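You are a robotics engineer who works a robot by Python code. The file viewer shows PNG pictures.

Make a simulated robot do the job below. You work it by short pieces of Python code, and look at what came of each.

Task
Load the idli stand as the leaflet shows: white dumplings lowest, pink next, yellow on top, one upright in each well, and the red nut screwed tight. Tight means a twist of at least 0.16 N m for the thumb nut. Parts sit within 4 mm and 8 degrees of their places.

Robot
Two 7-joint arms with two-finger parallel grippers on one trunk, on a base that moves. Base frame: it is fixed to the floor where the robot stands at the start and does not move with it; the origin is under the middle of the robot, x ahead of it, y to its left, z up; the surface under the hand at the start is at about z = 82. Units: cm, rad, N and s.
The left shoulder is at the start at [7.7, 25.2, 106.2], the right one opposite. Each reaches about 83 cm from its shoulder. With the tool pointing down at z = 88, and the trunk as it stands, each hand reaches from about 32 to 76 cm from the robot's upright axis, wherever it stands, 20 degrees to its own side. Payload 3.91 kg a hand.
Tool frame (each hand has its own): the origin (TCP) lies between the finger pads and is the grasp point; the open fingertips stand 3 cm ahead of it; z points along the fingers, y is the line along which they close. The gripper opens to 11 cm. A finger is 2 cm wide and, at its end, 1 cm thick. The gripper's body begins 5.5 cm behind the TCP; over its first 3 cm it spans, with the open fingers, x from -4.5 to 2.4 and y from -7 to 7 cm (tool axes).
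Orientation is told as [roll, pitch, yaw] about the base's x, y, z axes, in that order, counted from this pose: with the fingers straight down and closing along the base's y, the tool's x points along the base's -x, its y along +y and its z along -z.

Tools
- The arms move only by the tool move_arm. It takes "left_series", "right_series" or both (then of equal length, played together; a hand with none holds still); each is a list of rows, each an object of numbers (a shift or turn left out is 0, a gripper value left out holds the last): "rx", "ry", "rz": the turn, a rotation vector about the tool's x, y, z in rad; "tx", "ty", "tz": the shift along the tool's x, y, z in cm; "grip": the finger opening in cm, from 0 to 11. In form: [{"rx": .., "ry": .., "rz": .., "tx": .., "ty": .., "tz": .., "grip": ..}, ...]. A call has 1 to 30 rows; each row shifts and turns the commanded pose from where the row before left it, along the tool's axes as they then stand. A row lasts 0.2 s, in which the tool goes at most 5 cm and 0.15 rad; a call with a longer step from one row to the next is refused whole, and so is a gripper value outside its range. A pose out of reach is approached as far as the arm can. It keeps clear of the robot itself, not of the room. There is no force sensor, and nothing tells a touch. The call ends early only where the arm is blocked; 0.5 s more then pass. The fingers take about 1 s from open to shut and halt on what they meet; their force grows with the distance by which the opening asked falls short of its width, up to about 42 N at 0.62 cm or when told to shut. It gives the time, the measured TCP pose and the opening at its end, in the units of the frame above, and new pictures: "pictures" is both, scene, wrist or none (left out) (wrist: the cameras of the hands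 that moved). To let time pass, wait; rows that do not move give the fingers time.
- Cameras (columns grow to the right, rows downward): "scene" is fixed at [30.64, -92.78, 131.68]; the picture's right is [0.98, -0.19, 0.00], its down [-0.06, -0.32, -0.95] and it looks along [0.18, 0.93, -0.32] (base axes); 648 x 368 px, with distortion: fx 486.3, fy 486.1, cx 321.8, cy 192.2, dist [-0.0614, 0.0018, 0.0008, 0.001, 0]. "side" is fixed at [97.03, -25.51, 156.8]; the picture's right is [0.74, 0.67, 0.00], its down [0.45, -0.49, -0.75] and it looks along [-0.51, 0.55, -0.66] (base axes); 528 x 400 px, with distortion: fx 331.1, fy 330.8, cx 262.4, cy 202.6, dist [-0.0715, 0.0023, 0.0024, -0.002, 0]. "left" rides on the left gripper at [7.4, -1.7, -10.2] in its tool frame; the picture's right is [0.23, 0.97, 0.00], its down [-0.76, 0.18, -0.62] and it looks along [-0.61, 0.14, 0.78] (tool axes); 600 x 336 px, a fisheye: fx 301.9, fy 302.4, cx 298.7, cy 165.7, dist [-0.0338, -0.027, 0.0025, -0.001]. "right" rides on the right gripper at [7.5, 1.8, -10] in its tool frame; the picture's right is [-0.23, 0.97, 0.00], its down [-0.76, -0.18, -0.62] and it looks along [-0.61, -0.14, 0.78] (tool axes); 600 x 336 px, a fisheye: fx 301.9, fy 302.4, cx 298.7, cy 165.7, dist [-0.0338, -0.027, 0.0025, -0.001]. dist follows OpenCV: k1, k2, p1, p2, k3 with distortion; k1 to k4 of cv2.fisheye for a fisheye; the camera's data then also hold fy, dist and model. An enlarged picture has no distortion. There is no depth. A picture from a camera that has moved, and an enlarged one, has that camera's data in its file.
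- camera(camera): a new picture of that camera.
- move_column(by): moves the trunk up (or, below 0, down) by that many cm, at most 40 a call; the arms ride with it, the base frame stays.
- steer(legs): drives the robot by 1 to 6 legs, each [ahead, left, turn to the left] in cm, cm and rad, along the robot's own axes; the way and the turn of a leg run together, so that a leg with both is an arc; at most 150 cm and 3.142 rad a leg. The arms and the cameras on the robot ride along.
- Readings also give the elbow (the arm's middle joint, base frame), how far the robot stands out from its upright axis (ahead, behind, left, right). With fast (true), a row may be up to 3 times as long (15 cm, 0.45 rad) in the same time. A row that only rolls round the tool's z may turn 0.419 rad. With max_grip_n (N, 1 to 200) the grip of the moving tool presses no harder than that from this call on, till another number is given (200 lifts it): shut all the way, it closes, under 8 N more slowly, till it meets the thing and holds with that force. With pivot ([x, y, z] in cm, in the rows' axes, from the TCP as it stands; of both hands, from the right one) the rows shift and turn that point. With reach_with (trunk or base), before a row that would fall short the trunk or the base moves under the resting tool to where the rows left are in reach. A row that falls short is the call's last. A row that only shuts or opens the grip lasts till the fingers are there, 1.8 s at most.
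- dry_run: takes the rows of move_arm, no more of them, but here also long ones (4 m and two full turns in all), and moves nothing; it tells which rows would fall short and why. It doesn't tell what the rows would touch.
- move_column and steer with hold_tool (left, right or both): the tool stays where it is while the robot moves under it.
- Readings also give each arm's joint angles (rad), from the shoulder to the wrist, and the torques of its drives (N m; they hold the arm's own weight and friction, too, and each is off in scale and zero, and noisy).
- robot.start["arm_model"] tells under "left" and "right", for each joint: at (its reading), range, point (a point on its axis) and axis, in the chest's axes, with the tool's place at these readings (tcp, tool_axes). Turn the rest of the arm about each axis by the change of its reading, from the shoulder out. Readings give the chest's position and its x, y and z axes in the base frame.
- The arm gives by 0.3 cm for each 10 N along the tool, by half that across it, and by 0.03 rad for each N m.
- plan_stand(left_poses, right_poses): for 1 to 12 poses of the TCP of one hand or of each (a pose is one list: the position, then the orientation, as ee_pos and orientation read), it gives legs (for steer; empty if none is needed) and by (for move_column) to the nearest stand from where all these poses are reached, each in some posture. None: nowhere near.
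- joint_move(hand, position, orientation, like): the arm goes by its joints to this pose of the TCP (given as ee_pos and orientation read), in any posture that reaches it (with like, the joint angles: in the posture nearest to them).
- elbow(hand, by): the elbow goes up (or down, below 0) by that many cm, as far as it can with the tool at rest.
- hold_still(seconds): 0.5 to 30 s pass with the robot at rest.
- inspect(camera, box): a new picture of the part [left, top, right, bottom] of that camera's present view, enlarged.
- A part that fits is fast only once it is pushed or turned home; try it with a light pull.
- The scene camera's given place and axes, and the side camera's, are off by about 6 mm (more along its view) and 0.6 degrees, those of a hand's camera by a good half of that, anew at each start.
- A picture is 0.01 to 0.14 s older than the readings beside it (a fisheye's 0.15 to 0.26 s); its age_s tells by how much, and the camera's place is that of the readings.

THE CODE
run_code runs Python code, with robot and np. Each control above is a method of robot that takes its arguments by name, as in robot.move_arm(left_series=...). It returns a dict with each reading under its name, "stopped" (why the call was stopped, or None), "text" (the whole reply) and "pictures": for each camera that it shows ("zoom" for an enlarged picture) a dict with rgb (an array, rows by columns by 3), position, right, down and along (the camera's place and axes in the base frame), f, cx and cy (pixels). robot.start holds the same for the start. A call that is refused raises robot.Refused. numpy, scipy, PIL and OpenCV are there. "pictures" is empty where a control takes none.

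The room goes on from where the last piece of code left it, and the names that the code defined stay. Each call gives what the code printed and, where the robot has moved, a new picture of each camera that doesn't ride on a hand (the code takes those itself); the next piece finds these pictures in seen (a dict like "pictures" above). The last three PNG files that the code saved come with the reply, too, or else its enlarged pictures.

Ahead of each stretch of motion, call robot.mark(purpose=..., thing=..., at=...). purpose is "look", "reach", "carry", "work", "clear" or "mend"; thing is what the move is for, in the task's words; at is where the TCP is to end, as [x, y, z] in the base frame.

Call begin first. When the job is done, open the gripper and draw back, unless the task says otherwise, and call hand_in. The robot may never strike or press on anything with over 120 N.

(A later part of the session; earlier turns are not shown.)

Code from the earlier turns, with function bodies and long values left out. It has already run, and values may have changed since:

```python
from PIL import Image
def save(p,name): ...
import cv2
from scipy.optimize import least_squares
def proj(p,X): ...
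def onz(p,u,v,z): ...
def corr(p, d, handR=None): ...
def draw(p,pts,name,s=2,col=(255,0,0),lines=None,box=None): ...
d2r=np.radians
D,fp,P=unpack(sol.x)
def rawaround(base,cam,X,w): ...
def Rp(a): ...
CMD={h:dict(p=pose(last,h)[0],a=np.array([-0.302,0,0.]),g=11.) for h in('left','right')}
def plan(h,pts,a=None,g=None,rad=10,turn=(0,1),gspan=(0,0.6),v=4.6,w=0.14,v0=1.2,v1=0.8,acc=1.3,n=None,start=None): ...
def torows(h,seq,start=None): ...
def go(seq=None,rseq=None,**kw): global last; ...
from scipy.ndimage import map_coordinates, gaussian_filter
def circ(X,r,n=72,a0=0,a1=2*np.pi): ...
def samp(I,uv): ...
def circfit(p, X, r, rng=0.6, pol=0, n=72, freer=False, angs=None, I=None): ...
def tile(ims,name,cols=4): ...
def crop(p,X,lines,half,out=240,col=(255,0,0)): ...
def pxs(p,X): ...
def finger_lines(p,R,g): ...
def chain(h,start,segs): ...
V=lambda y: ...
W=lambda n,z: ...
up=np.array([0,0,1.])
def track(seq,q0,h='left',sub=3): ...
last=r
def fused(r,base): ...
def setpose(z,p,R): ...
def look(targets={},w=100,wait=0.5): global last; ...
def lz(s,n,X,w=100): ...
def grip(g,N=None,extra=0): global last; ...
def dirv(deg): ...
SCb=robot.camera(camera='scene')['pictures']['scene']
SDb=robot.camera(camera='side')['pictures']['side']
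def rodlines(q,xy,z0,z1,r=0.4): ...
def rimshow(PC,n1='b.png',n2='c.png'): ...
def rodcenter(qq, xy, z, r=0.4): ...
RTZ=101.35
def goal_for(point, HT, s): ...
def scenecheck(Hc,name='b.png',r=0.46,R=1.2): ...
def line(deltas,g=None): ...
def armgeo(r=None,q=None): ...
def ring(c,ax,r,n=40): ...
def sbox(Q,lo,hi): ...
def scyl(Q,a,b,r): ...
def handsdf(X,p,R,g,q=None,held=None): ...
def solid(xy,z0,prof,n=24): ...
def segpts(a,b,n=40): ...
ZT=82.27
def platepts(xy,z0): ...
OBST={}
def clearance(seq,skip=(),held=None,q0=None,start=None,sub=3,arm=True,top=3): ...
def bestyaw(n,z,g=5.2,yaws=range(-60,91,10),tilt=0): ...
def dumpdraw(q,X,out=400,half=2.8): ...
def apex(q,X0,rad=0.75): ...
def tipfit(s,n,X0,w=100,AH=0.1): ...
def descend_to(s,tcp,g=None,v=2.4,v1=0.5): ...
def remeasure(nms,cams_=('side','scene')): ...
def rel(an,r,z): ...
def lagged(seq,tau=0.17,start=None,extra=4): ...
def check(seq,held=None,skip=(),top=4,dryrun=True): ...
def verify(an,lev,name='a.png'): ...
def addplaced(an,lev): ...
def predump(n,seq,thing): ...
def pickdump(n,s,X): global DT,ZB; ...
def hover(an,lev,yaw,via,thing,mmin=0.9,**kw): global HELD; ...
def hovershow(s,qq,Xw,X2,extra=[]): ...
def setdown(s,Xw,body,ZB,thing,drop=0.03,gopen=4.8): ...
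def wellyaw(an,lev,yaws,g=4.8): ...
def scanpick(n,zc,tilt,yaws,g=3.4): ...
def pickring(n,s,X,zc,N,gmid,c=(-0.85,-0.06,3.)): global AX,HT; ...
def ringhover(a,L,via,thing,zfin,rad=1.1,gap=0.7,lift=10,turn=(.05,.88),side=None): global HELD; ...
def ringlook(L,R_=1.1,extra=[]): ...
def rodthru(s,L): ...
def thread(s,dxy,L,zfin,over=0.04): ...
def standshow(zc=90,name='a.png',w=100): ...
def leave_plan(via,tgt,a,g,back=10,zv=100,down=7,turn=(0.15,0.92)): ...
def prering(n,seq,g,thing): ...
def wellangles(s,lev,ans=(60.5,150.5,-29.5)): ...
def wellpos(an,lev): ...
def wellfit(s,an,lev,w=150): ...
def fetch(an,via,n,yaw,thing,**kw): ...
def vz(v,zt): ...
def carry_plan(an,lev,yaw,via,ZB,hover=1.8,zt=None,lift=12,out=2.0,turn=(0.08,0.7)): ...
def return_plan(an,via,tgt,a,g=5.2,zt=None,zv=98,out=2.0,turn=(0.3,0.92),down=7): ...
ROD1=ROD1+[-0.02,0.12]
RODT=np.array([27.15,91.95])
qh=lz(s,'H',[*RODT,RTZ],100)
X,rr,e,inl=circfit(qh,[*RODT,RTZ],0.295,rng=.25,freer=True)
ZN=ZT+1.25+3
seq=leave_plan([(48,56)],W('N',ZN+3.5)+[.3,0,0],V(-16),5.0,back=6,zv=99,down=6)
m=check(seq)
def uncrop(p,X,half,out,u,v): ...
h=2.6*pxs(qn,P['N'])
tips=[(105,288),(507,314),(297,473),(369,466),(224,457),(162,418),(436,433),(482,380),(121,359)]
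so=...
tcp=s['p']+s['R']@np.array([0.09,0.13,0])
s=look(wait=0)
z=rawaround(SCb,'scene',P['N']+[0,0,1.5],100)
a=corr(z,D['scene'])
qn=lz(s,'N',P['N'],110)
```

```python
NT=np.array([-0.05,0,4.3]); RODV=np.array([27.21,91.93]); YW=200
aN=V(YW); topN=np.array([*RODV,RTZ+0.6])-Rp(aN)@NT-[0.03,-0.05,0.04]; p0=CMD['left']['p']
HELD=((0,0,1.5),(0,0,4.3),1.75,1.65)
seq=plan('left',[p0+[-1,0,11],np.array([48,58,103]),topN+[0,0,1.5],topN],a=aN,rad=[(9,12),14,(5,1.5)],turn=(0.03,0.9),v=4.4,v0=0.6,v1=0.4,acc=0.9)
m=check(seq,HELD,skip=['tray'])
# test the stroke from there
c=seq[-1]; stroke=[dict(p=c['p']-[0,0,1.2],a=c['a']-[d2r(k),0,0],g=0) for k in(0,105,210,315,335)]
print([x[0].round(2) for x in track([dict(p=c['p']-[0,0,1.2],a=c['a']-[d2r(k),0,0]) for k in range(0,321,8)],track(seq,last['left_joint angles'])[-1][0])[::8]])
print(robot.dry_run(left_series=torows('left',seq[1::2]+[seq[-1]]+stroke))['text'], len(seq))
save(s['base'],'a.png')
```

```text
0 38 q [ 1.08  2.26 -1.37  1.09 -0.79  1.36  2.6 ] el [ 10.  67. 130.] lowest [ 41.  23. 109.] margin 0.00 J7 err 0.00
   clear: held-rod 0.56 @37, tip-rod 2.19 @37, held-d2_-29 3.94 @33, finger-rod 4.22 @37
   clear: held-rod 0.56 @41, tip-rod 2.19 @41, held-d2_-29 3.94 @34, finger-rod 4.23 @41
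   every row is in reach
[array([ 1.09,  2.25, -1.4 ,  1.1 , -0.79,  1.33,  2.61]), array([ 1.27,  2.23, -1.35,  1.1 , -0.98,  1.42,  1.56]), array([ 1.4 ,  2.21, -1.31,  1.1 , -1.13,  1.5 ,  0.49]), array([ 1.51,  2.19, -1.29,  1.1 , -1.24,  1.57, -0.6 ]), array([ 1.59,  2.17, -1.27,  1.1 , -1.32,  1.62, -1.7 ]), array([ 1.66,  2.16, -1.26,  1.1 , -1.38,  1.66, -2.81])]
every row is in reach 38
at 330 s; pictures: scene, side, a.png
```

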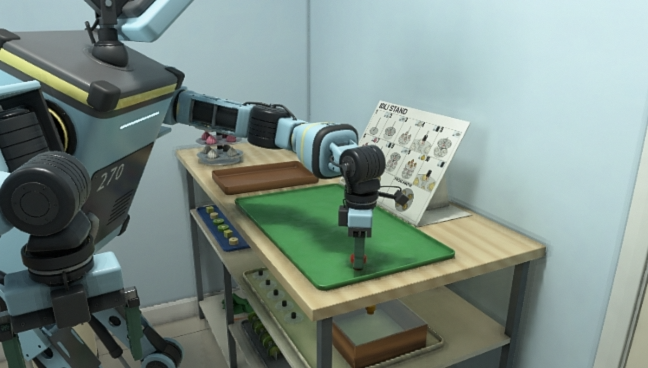

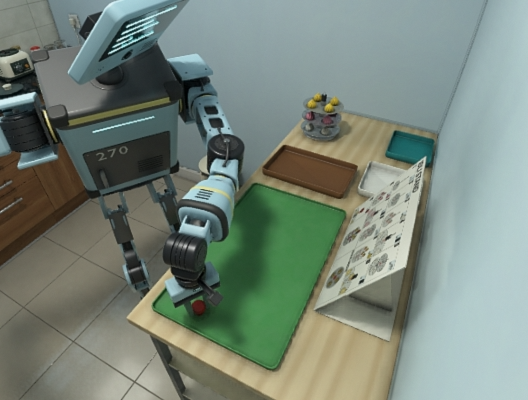

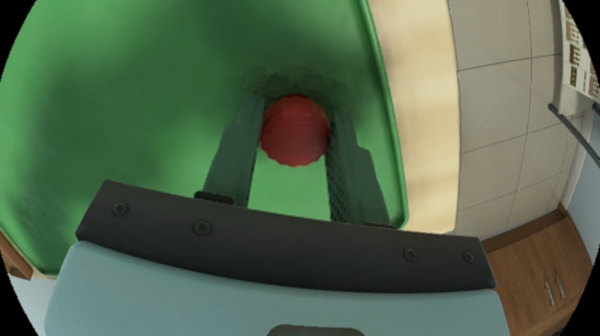

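```python
YW=192; aN=V(YW); topN=np.array([*RODV,RTZ+0.6])-Rp(aN)@NT-[0.03,-0.05,0.04]
seq=plan('left',[p0+[-1,0,11],np.array([48,58,103]),topN+[0,0,1.5],topN],a=aN,rad=[(9,12),14,(5,1.5)],turn=(0.17,0.96),v=4.6,v0=0.6,v1=0.4,acc=1.0)
m=check(seq,HELD,skip=['tray'])
def nutshow(s,name='a.png',zc=RTZ+0.5,half=3.2):
    X=np.array([*RODV,zc]); z=rawaround(SCb,'scene',X,100); a=corr(z,D['scene']); z=rawaround(SDb,'side',X,88); b=corr(z,D['side']); qn=lz(s,'N',s['p']+s['R']@[0,0,2.5],120)
    tile([crop(c,X,[],half*pxs(c,X),500) for c in(a,b)]+[cv2.resize(qn['rgb'],(500,500))],name,3); return a,b,qn
def barcenter(qq,xy,z,r,dz=0.15,marg=0.45):
    I=qq['rgb'].astype(float); X=np.array([*xy,z]); d=X-qq['position']; d[2]=0; d/=np.linalg.norm(d); t=np.array([d[1],-d[0],0])
    xs=np.arange(-r-marg,r+marg,.005); prof=0
    for k in np.linspace(-dz,dz,9):
        uv=proj(qq,X+[0,0,k]+xs[:,None]*t); prof=prof+np.stack([samp(I[...,k],uv) for k in range(3)],1)
    g=np.linalg.norm(np.gradient(gaussian_filter(prof,(5,0)),axis=0),axis=1); a=xs[np.argmax(g*(xs<-r+marg*.7))]; b=xs[np.argmax(g*(xs>r-marg*.7))]
    return round(float(a+b)/2,3),round(float(b-a),3)
if m>0.45:
    robot.mark(purpose='carry',thing='red nut',at=[float(x) for x in topN-[0,0,0.8]]); go(seq); s=look(); a,b,qn=nutshow(s)
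    print('nut axis',s['p']+s['R']@NT)
    for c in(a,b): print('shank',barcenter(c,RODV,RTZ+0.95,1.06),'rod',barcenter(c,RODV,RTZ-0.45,0.39),'spacer',barcenter(c,RODV,99.6,1.1))
```

```text
0 38 q [ 1.93  2.1  -1.17  1.09 -1.66  1.86  2.64] el [  7.  70. 117.] lowest [ 41.  23. 109.] margin 0.07 J7 err 0.00
   clear: held-rod 0.56 @37, tip-rod 2.18 @37, held-d2_-29 3.95 @33, finger-rod 4.22 @37
   clear: held-rod 0.56 @41, tip-rod 2.18 @41, held-d2_-29 3.93 @34, finger-rod 4.22 @41
   every row is in reach
left t 338.0 stopped None pos [ 27.08  91.95 106.17] err [-0.05 -0.02 -0.04] rot err [ 0.001  0.002 -0.002] grip 3.3 
   q [1.595, 2.164, -1.227, 1.089, -1.347, 1.658, 2.627] tau [-4.75, 8.15, 6.36, -0.73, -0.04, -0.14, 0.02] elbow [6.21, 69.64, 121.98] chest z 114.98
stop 92 fused [ 27.22  91.9  106.18] - cmd [ 0.088 -0.069 -0.032] [ 0.5  0.9 -3.3] grip 3.3
nut axis [ 27.264  91.913 101.878]
shank (0.202, 2.155) rod (0.1, 0.72) spacer (0.06, 2.16)
shank (-0.083, 2.715) rod (0.08, 0.73) spacer (0.035, 2.17)
at 338 s; pictures: scene, side, a.png
```

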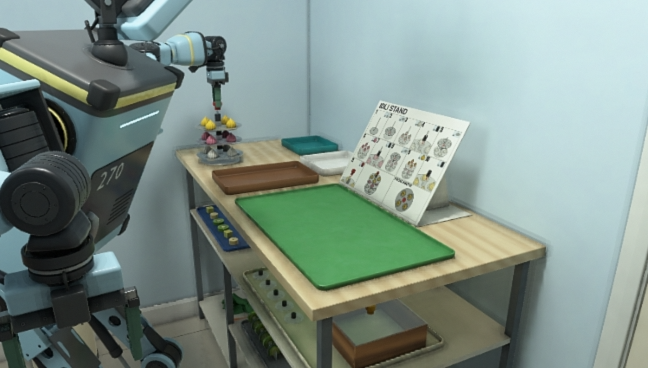

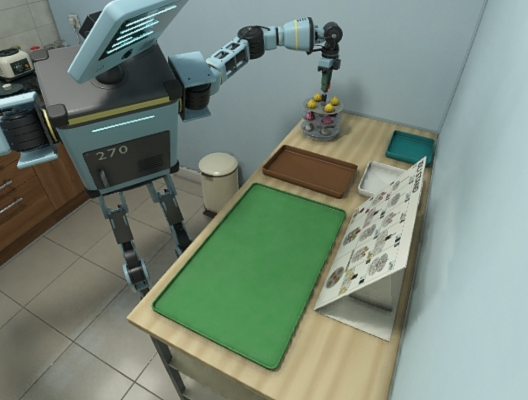

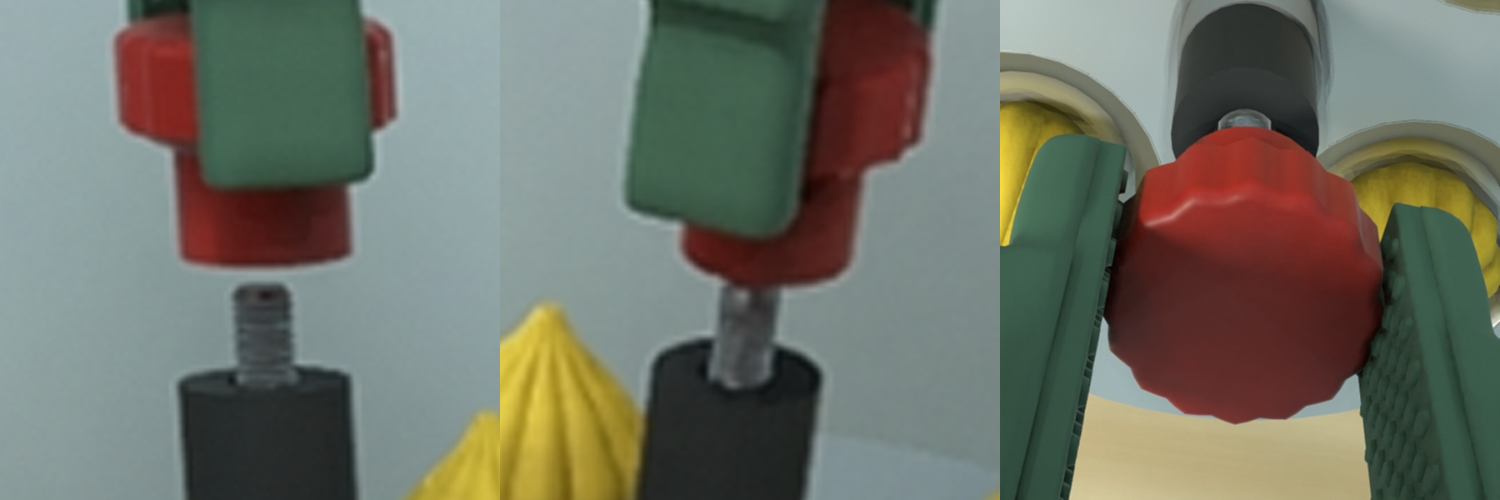

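```python
X=np.array([*RODV,RTZ]); print('side shank',barcenter(b,RODV,RTZ+0.6,1.06,dz=0.05,marg=0.35))
for zz in(100.3,100.4): print('hand: rod',barcenter(qn,RODV,zz,0.37,dz=0.03,marg=0.2))
print('hand: spacer',barcenter(qn,RODV,99.0,1.1,dz=0.2,marg=0.3),barcenter(qn,RODV,98.3,1.1,dz=0.2,marg=0.3))
d=X-qn['position']; d[2]=0; d/=np.linalg.norm(d); t=np.array([d[1],-d[0],0]); print('t',t)
Nc=s['p']+s['R']@np.array([-0.05-0.11,-0.058,4.3]); print('nut lateral in the hand camera',(Nc-X)@t)
draw(qn,None,'a.png',s=2,lines=[circ([*RODV,100.17],1.1),circ([*RODV,100.17],.46),circ(Nc,1.07),circ(Nc+[0,0,2.65],1.75)])
```

```text
side shank (0.205, 2.17)
hand: rod (-0.145, 0.8)
hand: rod (0.063, 0.595)
hand: spacer (0.137, 2.205) (0.13, 2.23)
t [ 0.412 -0.911  0.   ]
nut lateral in the hand camera 0.11765676643448161
at 338 s; pictures: a.png
```

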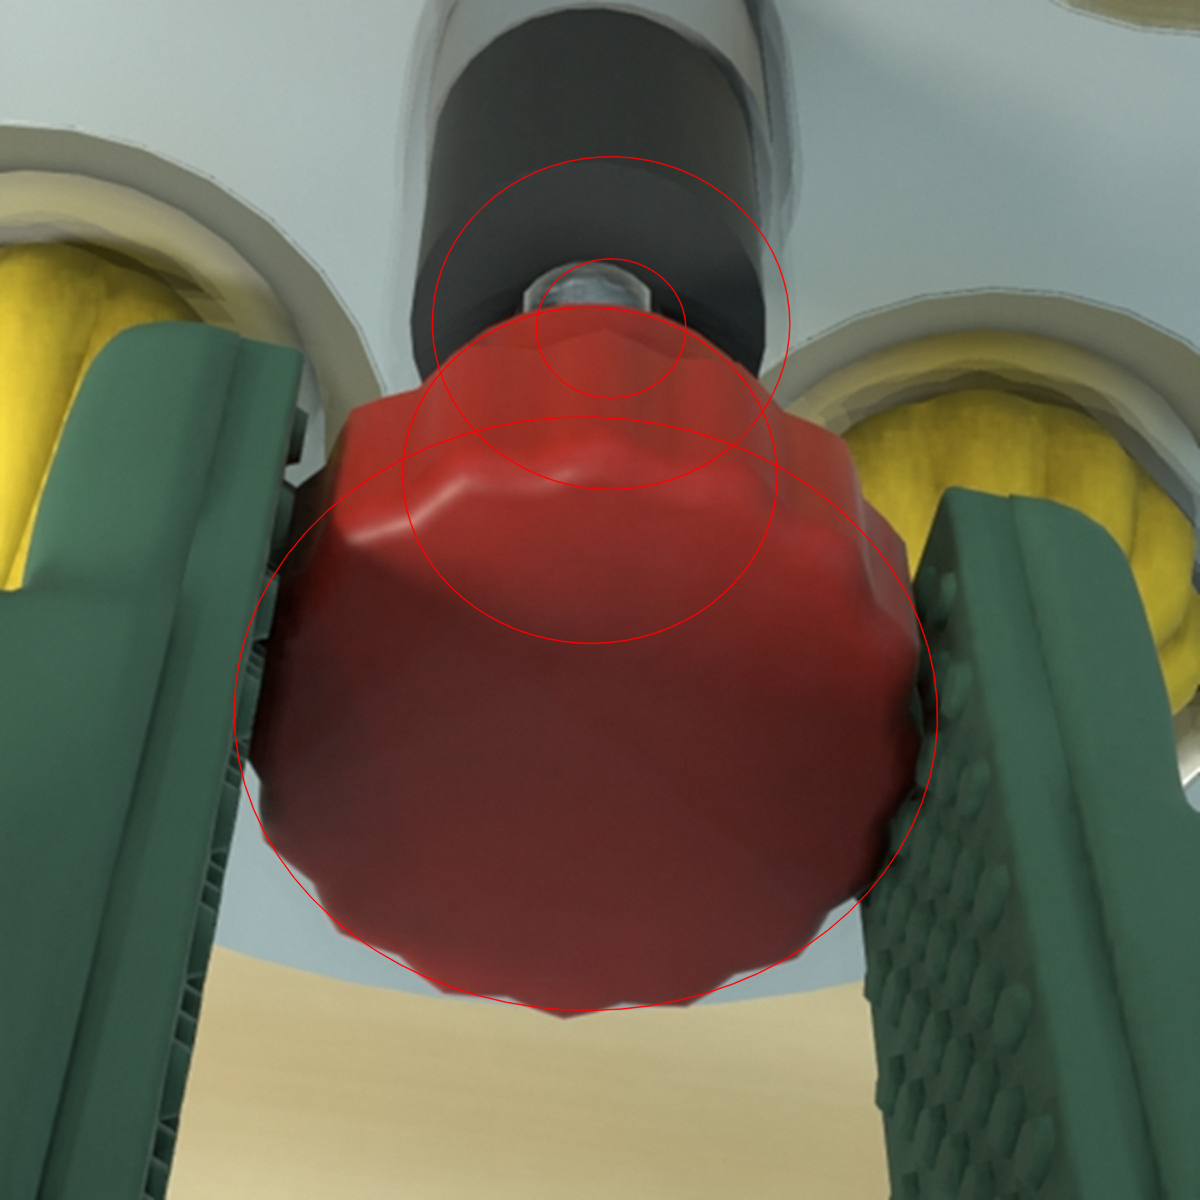

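```python
def taus(n=3):
    global last
    T=[]
    for i in range(n): last=robot.hold_still(seconds=0.5); T.append(last['left_joint torques'])
    return np.mean(T,0)
tau_free=np.array(s['r']['left_joint torques']); e_free=(s['p']-s['cmd']['p']).copy()
robot.mark(purpose='work',thing='red nut',at=[float(x) for x in np.array([*RODV,100.17+4.3])])
go(line([(-.1,-.078,-.1),(0,0,-.2),(0,0,-.2),(0,0,-.2),(0,0,-.15)]))
s=look(); a,b,qn=nutshow(s); print('held up',(s['p']-s['cmd']['p']-e_free).round(2),'dtau',np.array(last['left_joint torques'])-tau_free)
def redbottom(a):
    # height of the nut's lower edge (front edge of the shank) in the scene view
    X=np.array([*RODV,0.]); d=X-a['position']; d[2]=0; d/=np.linalg.norm(d); t=np.array([d[1],-d[0],0]); zs=np.arange(99.5,102.3,.005); I=a['rgb'].astype(float); red=I[...,0]-I[...,1]
    prof=np.mean([samp(red,proj(a,X+t*(k+.1)-d*np.sqrt(1.08**2-k*k)+zs[:,None]*up)) for k in(-.5,-.25,0,.25,.5)],0)
    hi=np.percentile(prof,90); i=np.argmax(prof>0.5*hi); return round(float(zs[i]),3)
print('nut bottom',redbottom(a))
for c in(a,b): print('shank',barcenter(c,RODV,redbottom(a)+0.25,1.08,dz=.05,marg=.35),'spacer',barcenter(c,RODV,99.4,1.1))
```

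```text
left t 339.8 stopped None pos [ 27.2   91.84 105.25] err [ 0.17 -0.05 -0.11] rot err [ 0.001  0.002 -0.   ] grip 3.3 
   q [1.637, 2.164, -1.257, 1.108, -1.37, 1.651, 2.639] tau [-5.19, 6.76, 6.39, -1.04, -0.01, -0.04, -0.01] elbow [6.0, 69.68, 121.21] chest z 114.98
stop 93 fused [ 27.11  91.88 105.26] - cmd [ 0.079 -0.013 -0.104] [ 0.6  0.6 -2.3] grip 3.3
held up [-0.01  0.06 -0.07] dtau [-0.32 -0.86  0.03  0.05 -0.02  0.02 -0.05]
nut bottom 100.93
shank (0.102, 2.145) spacer (0.062, 2.165)
shank (0.062, 2.165) spacer (0.04, 2.16)
at 340 s; pictures: scene, side, a.png
```

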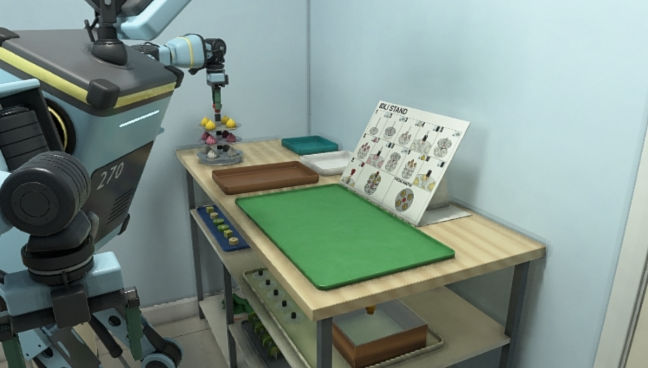

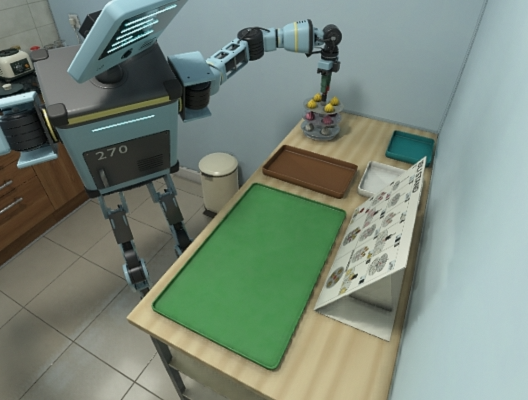

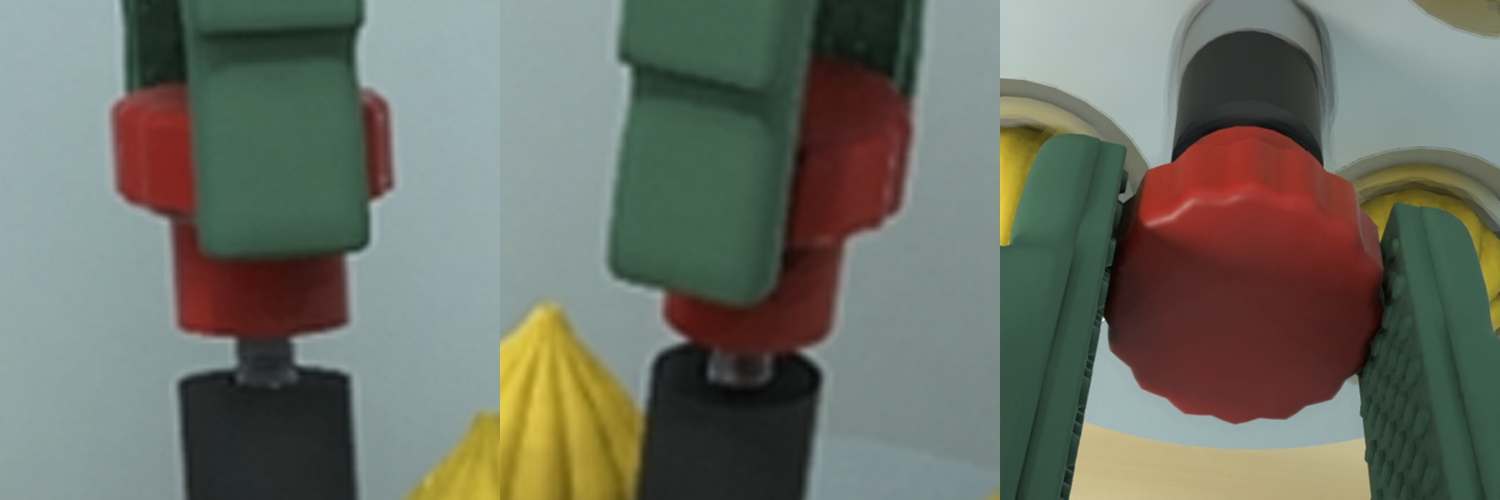

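```python
import inspect
robot.mark(purpose='work',thing='red nut',at=[27.1,91.9,104.6])
go(line([[0,0,-0.12],[0,0,-0.12]]))
s=look(); print('held up',(s['p']-s['cmd']['p'])-e_free, s['r']['left_joint torques'])
a,b,qn=nutshow(s); print(redbottom(a))
```

```text
left t 341.0 stopped None pos [ 27.2   91.77 105.07] err [ 0.17 -0.12 -0.05] rot err [ 0.001  0.002 -0.002] grip 3.3 
   q [1.639, 2.164, -1.264, 1.112, -1.368, 1.646, 2.639] tau [-4.24, 7.2, 6.47, -1.18, 0.14, -0.09, -0.07] elbow [5.99, 69.59, 121.09] chest z 114.98
stop 94 fused [ 27.1   91.82 105.04] - cmd [ 0.065 -0.077 -0.078] [ 0.4  0.8 -1.9] grip 3.3
held up [-0.023 -0.008 -0.047] [-4.69, 6.81, 6.56, -1.06, 0.03, -0.08, -0.02]
100.68
at 342 s; pictures: scene, side, a.png
```

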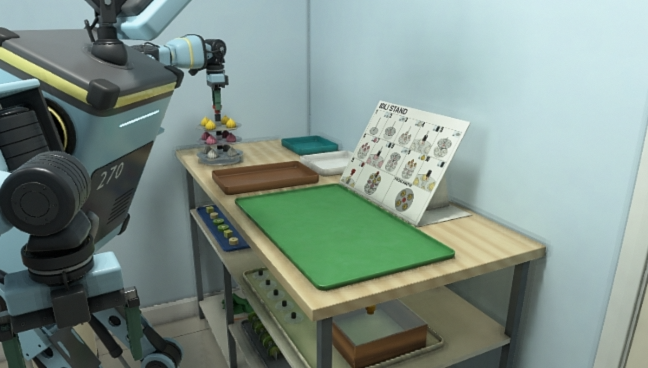

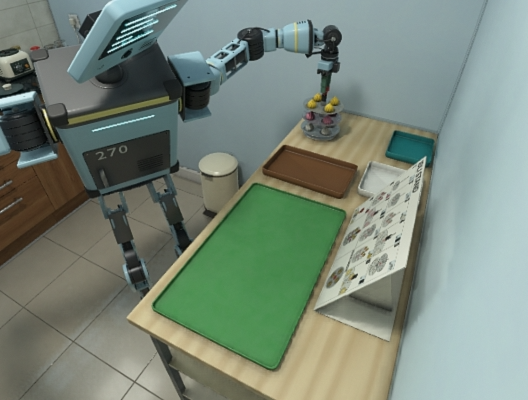

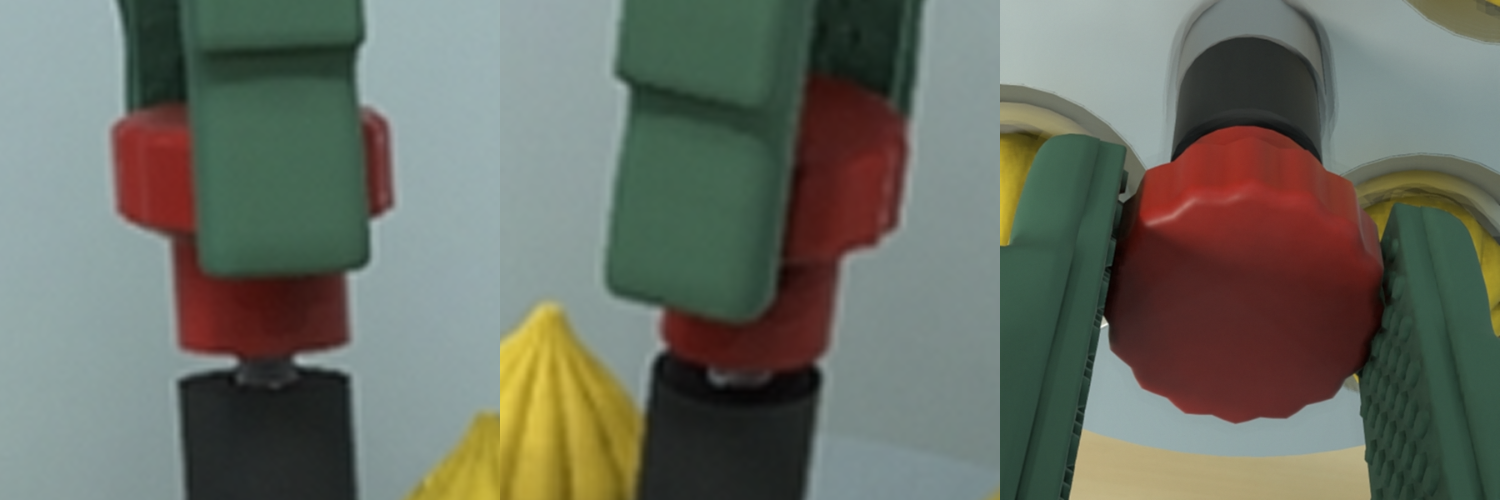

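```python
go(line([[0,0,-0.12],[0,0,-0.12]]))
s=look(); print('held up',(s['p']-s['cmd']['p'])-e_free, s['r']['left_joint torques'])
a,b,qn=nutshow(s); print(redbottom(a))
```

```text
left t 342.1 stopped None pos [ 27.2   91.76 105.07] err [ 0.17 -0.13  0.19] rot err [ 0.001  0.001 -0.002] grip 3.3 
   q [1.641, 2.164, -1.265, 1.11, -1.368, 1.644, 2.639] tau [-4.01, 6.43, 4.41, -0.04, 0.14, 0.0, -0.02] elbow [5.99, 69.59, 121.09] chest z 114.98
stop 95 fused [ 27.11  91.8  105.04] - cmd [ 0.076 -0.092  0.158] [ 0.7 -1.5 -1.8] grip 3.3
held up [-0.011 -0.023  0.189] [-4.15, 6.32, 5.04, -0.62, 0.11, 0.12, 0.01]
100.68
at 343 s; pictures: scene, side, a.png
```

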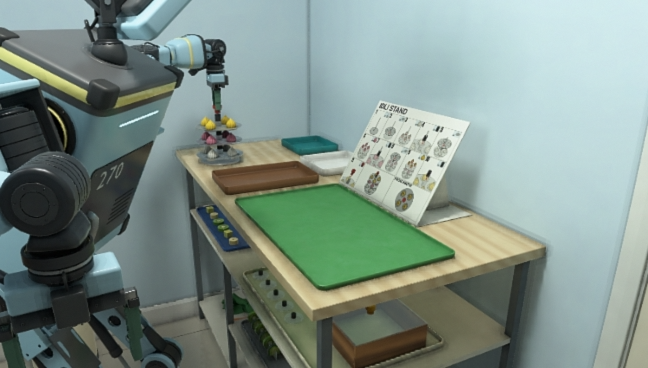

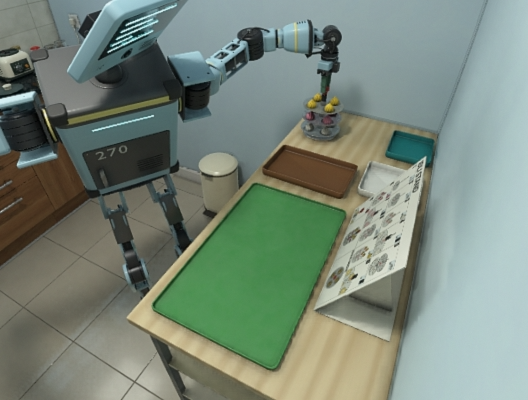

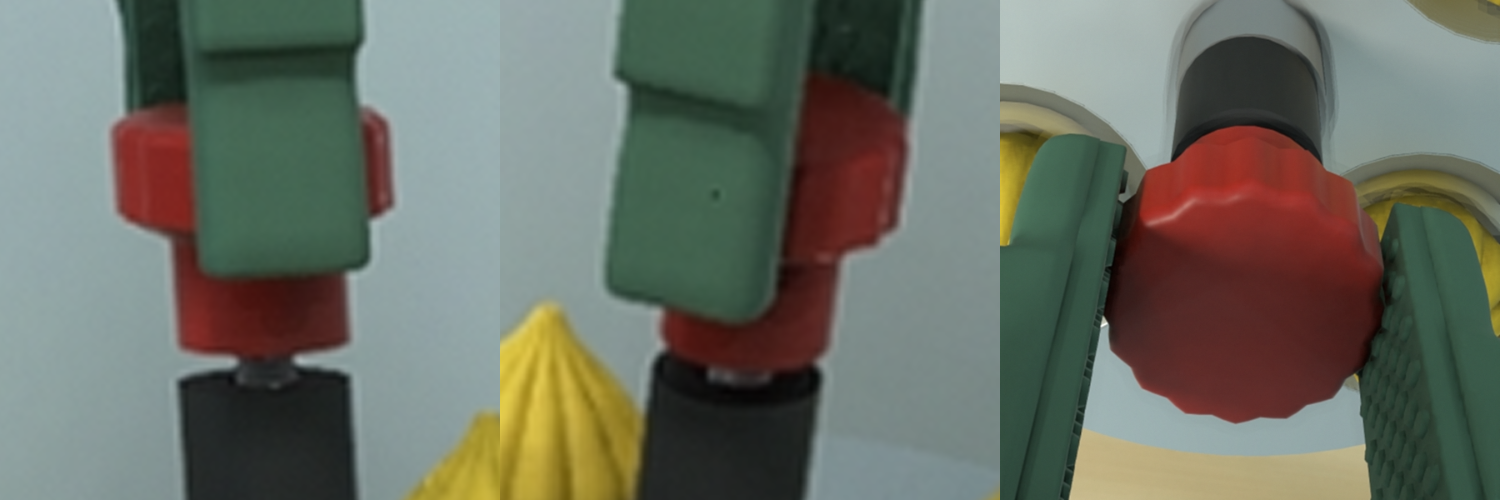

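```python
def screw(deg,dz=0.0,w=0.14,nt=None):
    # clockwise (seen from above) by deg about the nut's axis
    nt=np.array([NT[0],NT[1],0.]) if nt is None else np.array(nt,float)
    c=CMD['left']; n=int(np.ceil(abs(deg)*d2r/w-1e-9)); ax=c['p']+Rp(c['a'])@nt; out=[]
    for i in range(1,n+1):
        a=c['a']+np.array([-deg*d2r*i/n,0,0]); out.append(dict(p=ax-Rp(a)@nt+up*dz*i/n,a=a,g=c['g']))
    return out
robot.mark(purpose='work',thing='red nut',at=[27.2,91.9,104.9])
seq=screw(180,dz=-0.03)
print(torows('left',seq)[0]); print(robot.dry_run(left_series=torows('left',seq))['text'][:300])
go(seq)
s=look(); print('held up',(s['p']-s['cmd']['p'])-e_free, s['r']['left_joint torques'])
a,b,qn=nutshow(s); print(redbottom(a))
```

```text
Traceback (most recent call last):
  File "code110", line 9, in <module>
    seq=screw(180,dz=-0.03)
  File "code110", line 4, in screw
    c=CMD['left']; n=int(np.ceil(abs(deg)*d2r/w-1e-9)); ax=c['p']+Rp(c['a'])@nt; out=[]
                                 ~~~~~~~~^~~~
TypeError: unsupported operand type(s) for *: 'int' and 'numpy.ufunc'
at 343 s; pictures: none, as the robot has not moved
```

```python
def screw(deg,dz=0.0,w=0.14,nt=None):
    nt=np.array([NT[0],NT[1],0.]) if nt is None else np.array(nt,float)
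    c=CMD['left']; n=int(np.ceil(abs(d2r(deg))/w-1e-9)); ax=c['p']+Rp(c['a'])@nt; out=[]
    for i in range(1,n+1):
        a=c['a']+np.array([-d2r(deg)*i/n,0,0]); out.append(dict(p=ax-Rp(a)@nt+up*dz*i/n,a=a,g=c['g']))
    return out
robot.mark(purpose='work',thing='red nut',at=[27.2,91.9,104.9])
seq=screw(180,dz=-0.03)
print(torows('left',seq)[0]); dr=robot.dry_run(left_series=torows('left',seq)); print(dr['text'][:300])
assert torows('left',seq)[0]['rz']>0
go(seq)
s=look(); print('held up',(s['p']-s['cmd']['p'])-e_free, s['r']['left_joint torques'])
a,b,qn=nutshow(s); print(redbottom(a))
```

```text
{'tx': -0.0004657026981865472, 'ty': 0.006808332454813738, 'tz': 0.0013043478260925665, 'rx': 0.0, 'ry': 0.0, 'rz': 0.1365909849386866}
every row is in reach
left t 347.6 stopped None pos [ 27.21  91.87 104.89] err [ 0.08 -0.04  0.04] rot err [ 0.003 -0.001 -0.005] grip 3.3 
   q [1.74, 2.143, -1.246, 1.107, -1.464, 1.707, -0.496] tau [-4.26, 5.54, 5.43, 0.12, 0.06, -0.06, -0.06] elbow [5.96, 70.08, 119.62] chest z 114.94
stop 96 fused [ 27.29  91.89 104.95] - cmd [ 0.157 -0.026  0.101] [ 2.2 -2.1 -5.3] grip 3.3
held up [0.07  0.042 0.133] [-4.55, 5.17, 5.72, -0.16, 0.04, 0.01, 0.0]
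100.62
at 348 s; pictures: scene, side, a.png
```

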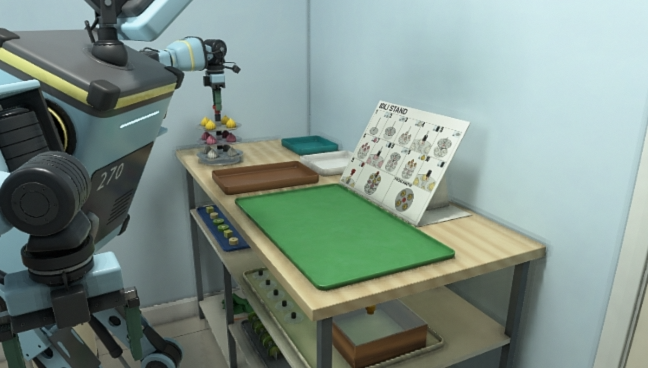

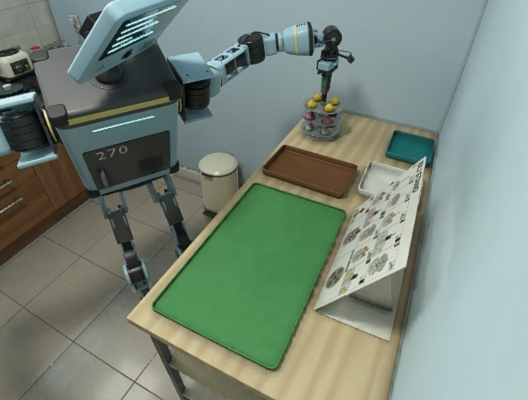

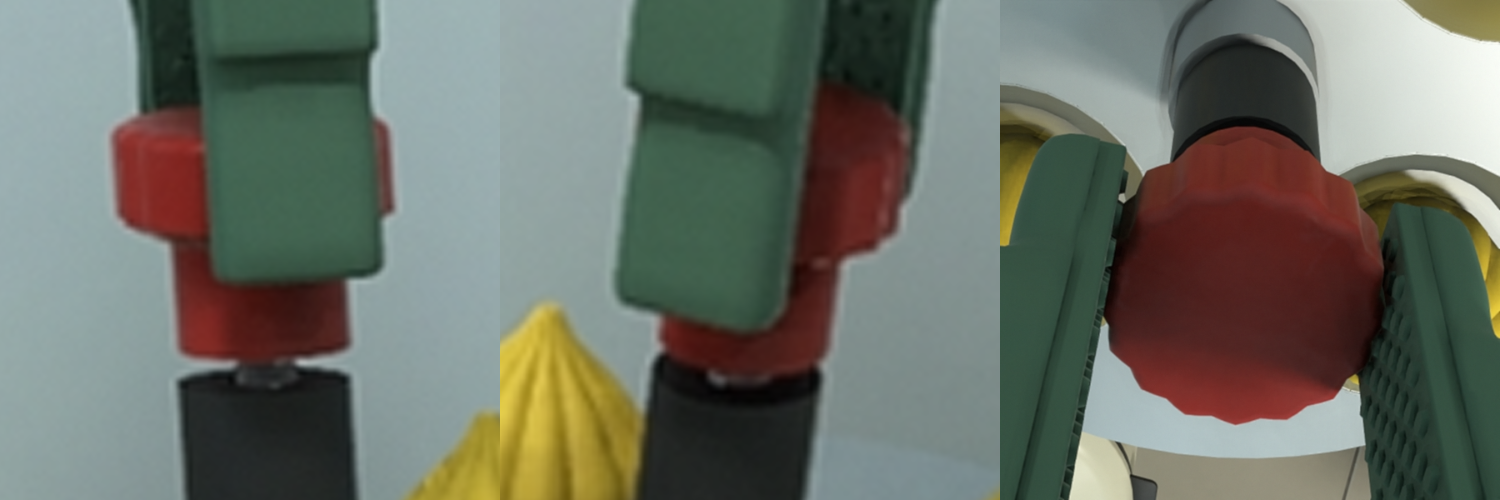

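```python
seq=screw(133,dz=-0.03,nt=[-0.07,0,0])
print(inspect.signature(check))
dr=robot.dry_run(left_series=torows('left',seq)); print(dr['text'][:200])
try: check(seq)
except Exception as e: print('check',e)
```

```text
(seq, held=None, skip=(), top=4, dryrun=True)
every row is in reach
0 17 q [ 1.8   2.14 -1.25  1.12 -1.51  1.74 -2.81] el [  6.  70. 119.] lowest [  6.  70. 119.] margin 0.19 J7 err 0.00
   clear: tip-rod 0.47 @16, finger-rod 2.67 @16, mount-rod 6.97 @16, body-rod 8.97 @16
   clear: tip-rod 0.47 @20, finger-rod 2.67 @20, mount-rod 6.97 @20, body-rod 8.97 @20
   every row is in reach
at 348 s; pictures: scene, side
```

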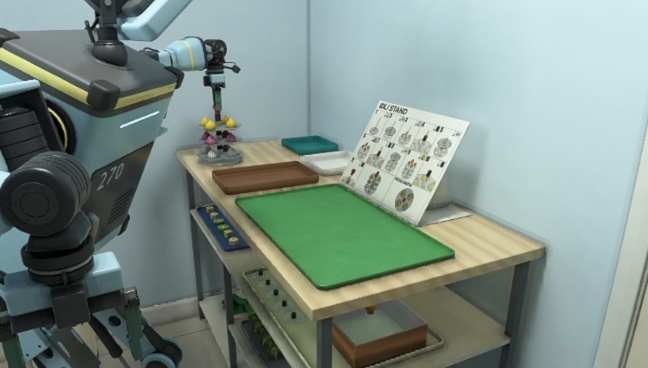

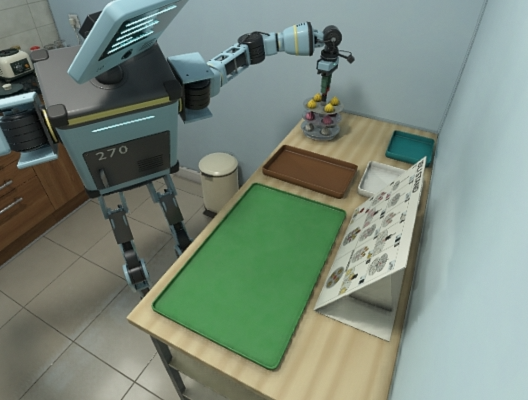

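```python
print(OBST if len(str(OBST))<3000 else [k for k in OBST])
```

```text
['rod', 'L1', 'brown', 'leaflet', 'tray', 'd0_60', 'd0_150', 'd0_-119', 'd0_-29', 'S1', 'L2', 'd1_60', 'd1_-119', 'd1_150', 'd1_-29', 'S2', 'L3', 'd2_60', 'd2_-119', 'd2_150', 'd2_-29', 'S3']
at 348 s; pictures: none, as the robot has not moved
```

```python
sc=robot.camera(camera='scene')['pictures']['scene']; sd=robot.camera(camera='side')['pictures']['side']
def rayd(c,u,v):
    d=np.array(c['along'])+np.array(c['right'])*(u-c['cx'])/c['f']+np.array(c['down'])*(v-c['cy'])/c['f']; return np.array(c['position']),d
o1,d1=rayd(sc,308.5,100); o2,d2=rayd(sd,463,70)
t=np.linalg.solve(np.c_[d1[:2],-d2[:2]],(o2-o1)[:2]); print('corner',o1+d1*t[0],o2+d2*t[1])
for (u,v) in[(177,151),(283,139),(546,247),(318,311)]:
    o,d=rayd(sc,u,v); print((o+d*(82-o[2])/d[2]).round(1))
for (u,v) in[(304,114),(437,133),(127,316)]:
    o,d=rayd(sd,u,v); print((o+d*(82-o[2])/d[2]).round(1))
from PIL import Image
Image.fromarray(cv2.resize(sd['rgb'],None,fx=2,fy=2,interpolation=cv2.INTER_CUBIC)).save('a.png')
```

```text
corner [ 67.058 121.703 101.137] [ 67.058 121.703 110.95 ]
[  9.4 116.3  82. ]
[ 56.3 130.8  82. ]
[103.7   0.6  82. ]
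[ 45.1 -16.   82. ]
[10.7 99.6 82. ]
[ 66.  124.9  82. ]
[ 43.7 -16.4  82. ]
at 348 s; pictures: a.png
```

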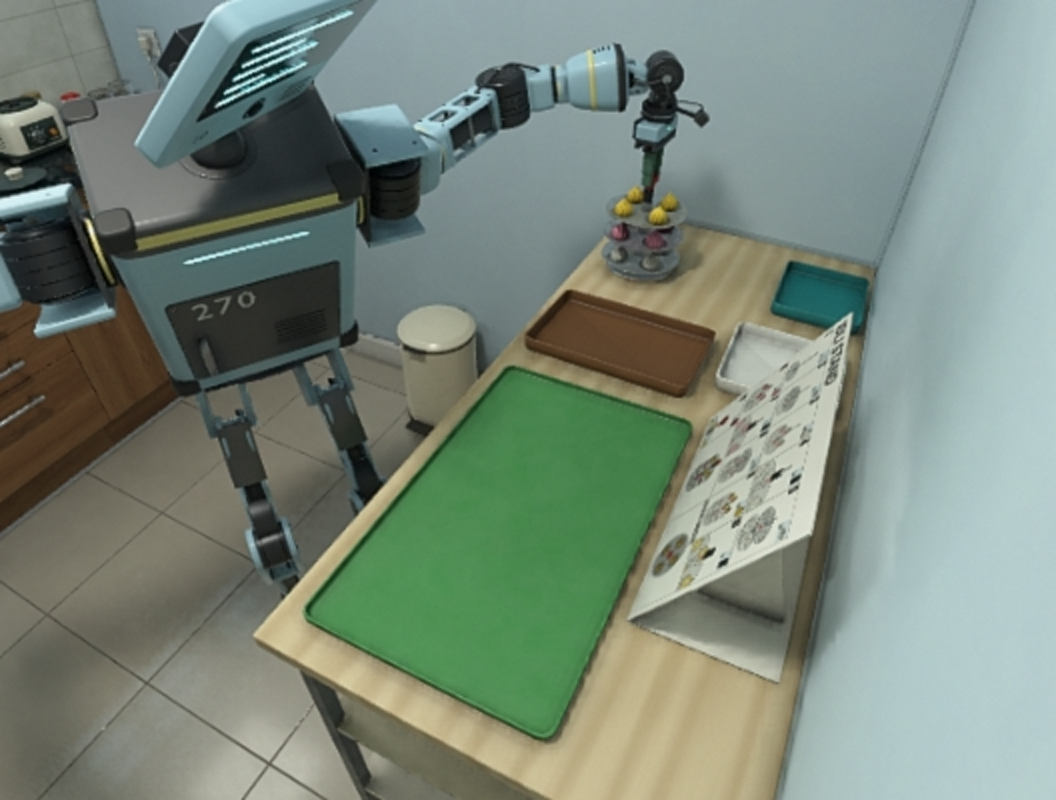

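```python
robot.mark(purpose='work',thing='red nut',at=[27.2,91.9,104.9])
seq=screw(133,dz=-0.0,nt=[-0.07,0,0]); go(seq)
grip(4.6)
AX=np.array([27.11,91.91])
def roll(deg,w=0.40,xy=None,dz=0.0):
    # pure rolls, eased at both ends; positive = clockwise from above
    c=CMD['left']; tot=abs(d2r(deg)); n=int(np.ceil(tot/w))+1
    st=np.ones(n); st[0]=st[-1]=0.5; st=st/st.sum()*d2r(deg); out=[]; a=c['a'].copy()
    for x in st:
        a=a+np.array([-x,0,0]); out.append(dict(p=c['p'].copy(),a=a,g=c['g']))
    return out
c=CMD['left']; print(c)
first=dict(p=np.array([*AX,c['p'][2]+0.0]),a=c['a']+np.array([0.14,0,0]),g=c['g'])
sv=dict(CMD['left']); CMD['left']=first; rest=roll(-(322-8.02)); CMD['left']=sv
robot.mark(purpose='reach',thing='red nut',at=[27.2,91.9,104.9])
go([first]+rest)
s=look(); print('held up',(s['p']-s['cmd']['p'])-e_free, s['r']['left_joint torques'])
a,b,qn=nutshow(s); print(redbottom(a))
```

```text
left t 351.8 stopped None pos [ 27.1   91.87 104.91] err [0.08 0.03 0.06] rot err [-0.    -0.004 -0.008] grip 3.3 
   q [1.792, 2.14, -1.246, 1.115, -1.506, 1.733, -2.815] tau [-4.65, 5.05, 4.96, 0.13, -0.05, 0.27, -0.03] elbow [5.92, 70.17, 118.56] chest z 114.97
left t 352.3 stopped None pos [ 27.15  91.78 104.81] err [ 0.13 -0.06 -0.04] rot err [ 0.001 -0.002 -0.01 ] grip 4.57 
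   q [1.794, 2.142, -1.25, 1.117, -1.506, 1.731, -2.815] tau [-4.51, 4.55, 6.47, -0.03, 0.06, -0.01, 0.06] elbow [5.65, 70.27, 118.68] chest z 114.97
{'p': array([ 27.024,  91.838, 104.85 ]), 'a': array([-2.112,  0.   , -3.142]), 'g': 4.6}
left t 355.9 stopped None pos [ 27.27  91.93 104.85] err [0.16 0.02 0.  ] rot err [ 0.002  0.002 -0.003] grip 4.57 
   q [1.625, 2.164, -1.271, 1.112, -1.356, 1.63, 2.796] tau [-4.89, 7.76, 6.32, -1.5, 0.1, -0.09, -0.01] elbow [6.17, 69.56, 121.29] chest z 115.01
stop 97 fused [ 27.12  91.84 104.89] - cmd [ 0.015 -0.073  0.039] [ 3.3  1.2 -2.3] grip 4.57
held up [-0.073 -0.005  0.071] [-4.03, 7.22, 6.38, -1.08, 0.03, 0.01, -0.08]
100.56
at 356 s; pictures: scene, side, a.png
```

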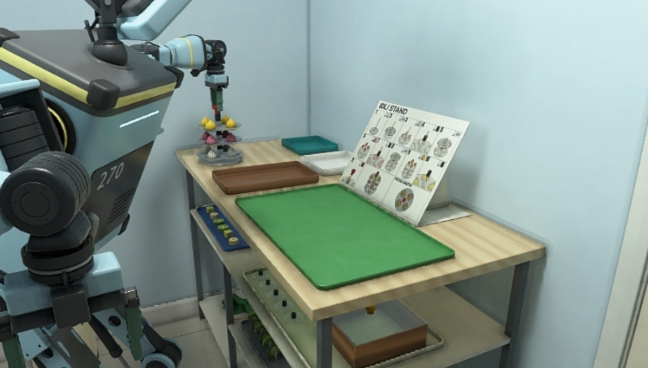

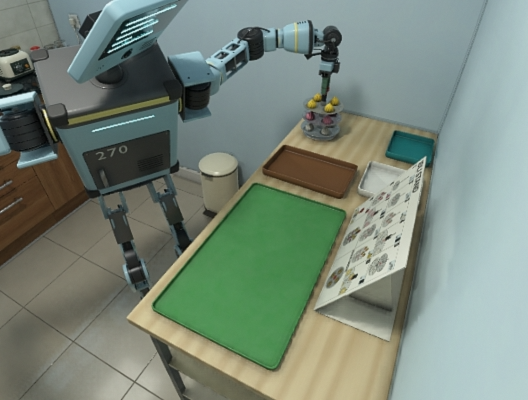

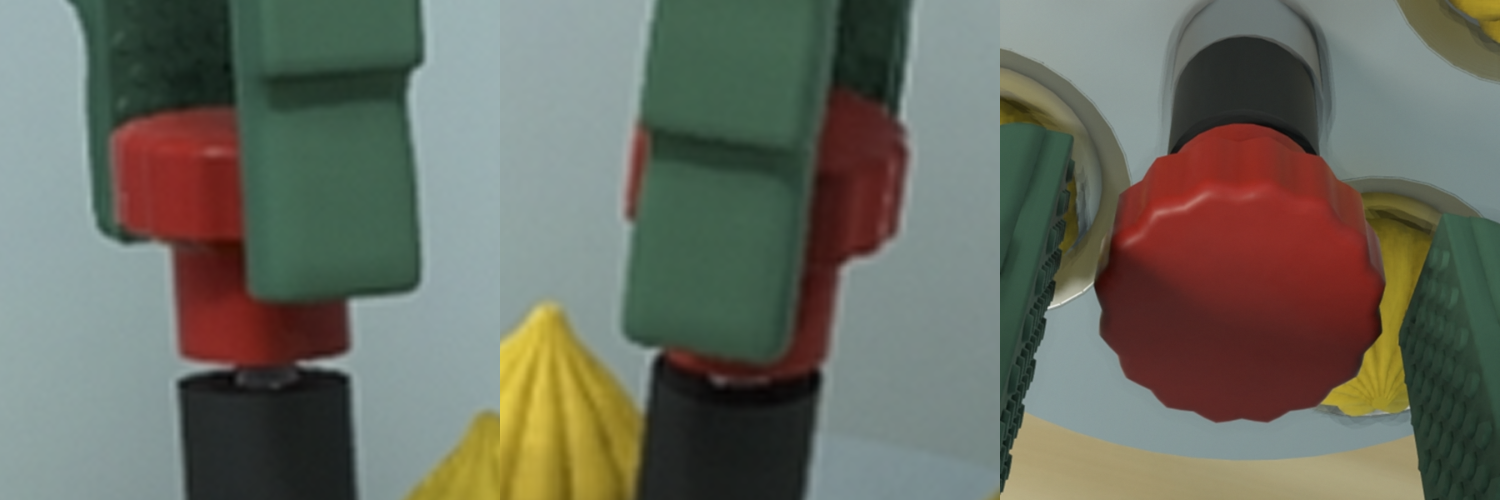

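```python
def stroke(deg,dz):
    c=CMD['left']; sg=np.sign(deg)
    first=dict(p=c['p']+up*dz,a=c['a']-sg*np.array([0.14,0,0]),g=c['g'])
    sv=dict(c); CMD['left']=first; rest=roll(deg-sg*np.degrees(0.14)); CMD['left']=sv
    return [first]+rest
robot.mark(purpose='work',thing='red nut',at=[27.2,91.9,104.8])
grip(0,15)
go(stroke(322,-0.12))
grip(4.6)
robot.mark(purpose='reach',thing='red nut',at=[27.2,91.9,104.8])
go(roll(-322))
s=look(); print('held up',(s['p']-s['cmd']['p'])-e_free, s['r']['left_joint torques'])
a,b,qn=nutshow(s); print(redbottom(a))
```

```text
left t 357.8 stopped None pos [ 27.19  91.96 104.79] err [ 0.08  0.05 -0.06] rot err [ 0.003  0.    -0.003] grip 3.26 
   q [1.625, 2.164, -1.271, 1.112, -1.354, 1.628, 2.796] tau [-4.76, 7.2, 6.49, -1.22, -0.01, -0.04, 0.02] elbow [6.16, 69.54, 121.43] chest z 115.01
left t 361.5 stopped None pos [ 27.26  91.96 104.67] err [ 0.15  0.05 -0.06] rot err [ 0.    -0.004 -0.009] grip 3.26 
   q [1.805, 2.133, -1.251, 1.11, -1.52, 1.737, -2.819] tau [-4.09, 4.33, 6.13, 0.39, 0.02, 0.04, -0.07] elbow [6.01, 70.3, 118.75] chest z 115.04
left t 362.0 stopped None pos [ 27.12  91.89 104.78] err [ 0.01 -0.02  0.05] rot err [-0.001 -0.003 -0.002] grip 4.56 
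   q [1.806, 2.135, -1.253, 1.115, -1.518, 1.735, -2.808] tau [-5.15, 3.61, 6.56, -0.17, 0.07, -0.04, -0.03] elbow [5.9, 70.37, 118.61] chest z 115.03
left t 365.7 stopped None pos [ 27.13  91.94 104.66] err [ 0.02  0.03 -0.07] rot err [ 0.     0.004 -0.001] grip 4.56 
   q [1.649, 2.159, -1.276, 1.11, -1.375, 1.642, 2.8] tau [-4.03, 7.17, 5.96, -0.96, 0.11, -0.09, -0.05] elbow [5.95, 69.78, 120.93] chest z 115.11
stop 98 fused [ 27.11  91.94 104.72] - cmd [ 0.003  0.028 -0.014] [-0.   1.9 -5.8] grip 4.56
held up [-0.085  0.096  0.018] [-4.35, 7.09, 6.37, -1.04, 0.01, 0.0, -0.04]
100.43
at 366 s; pictures: scene, side, a.png
```

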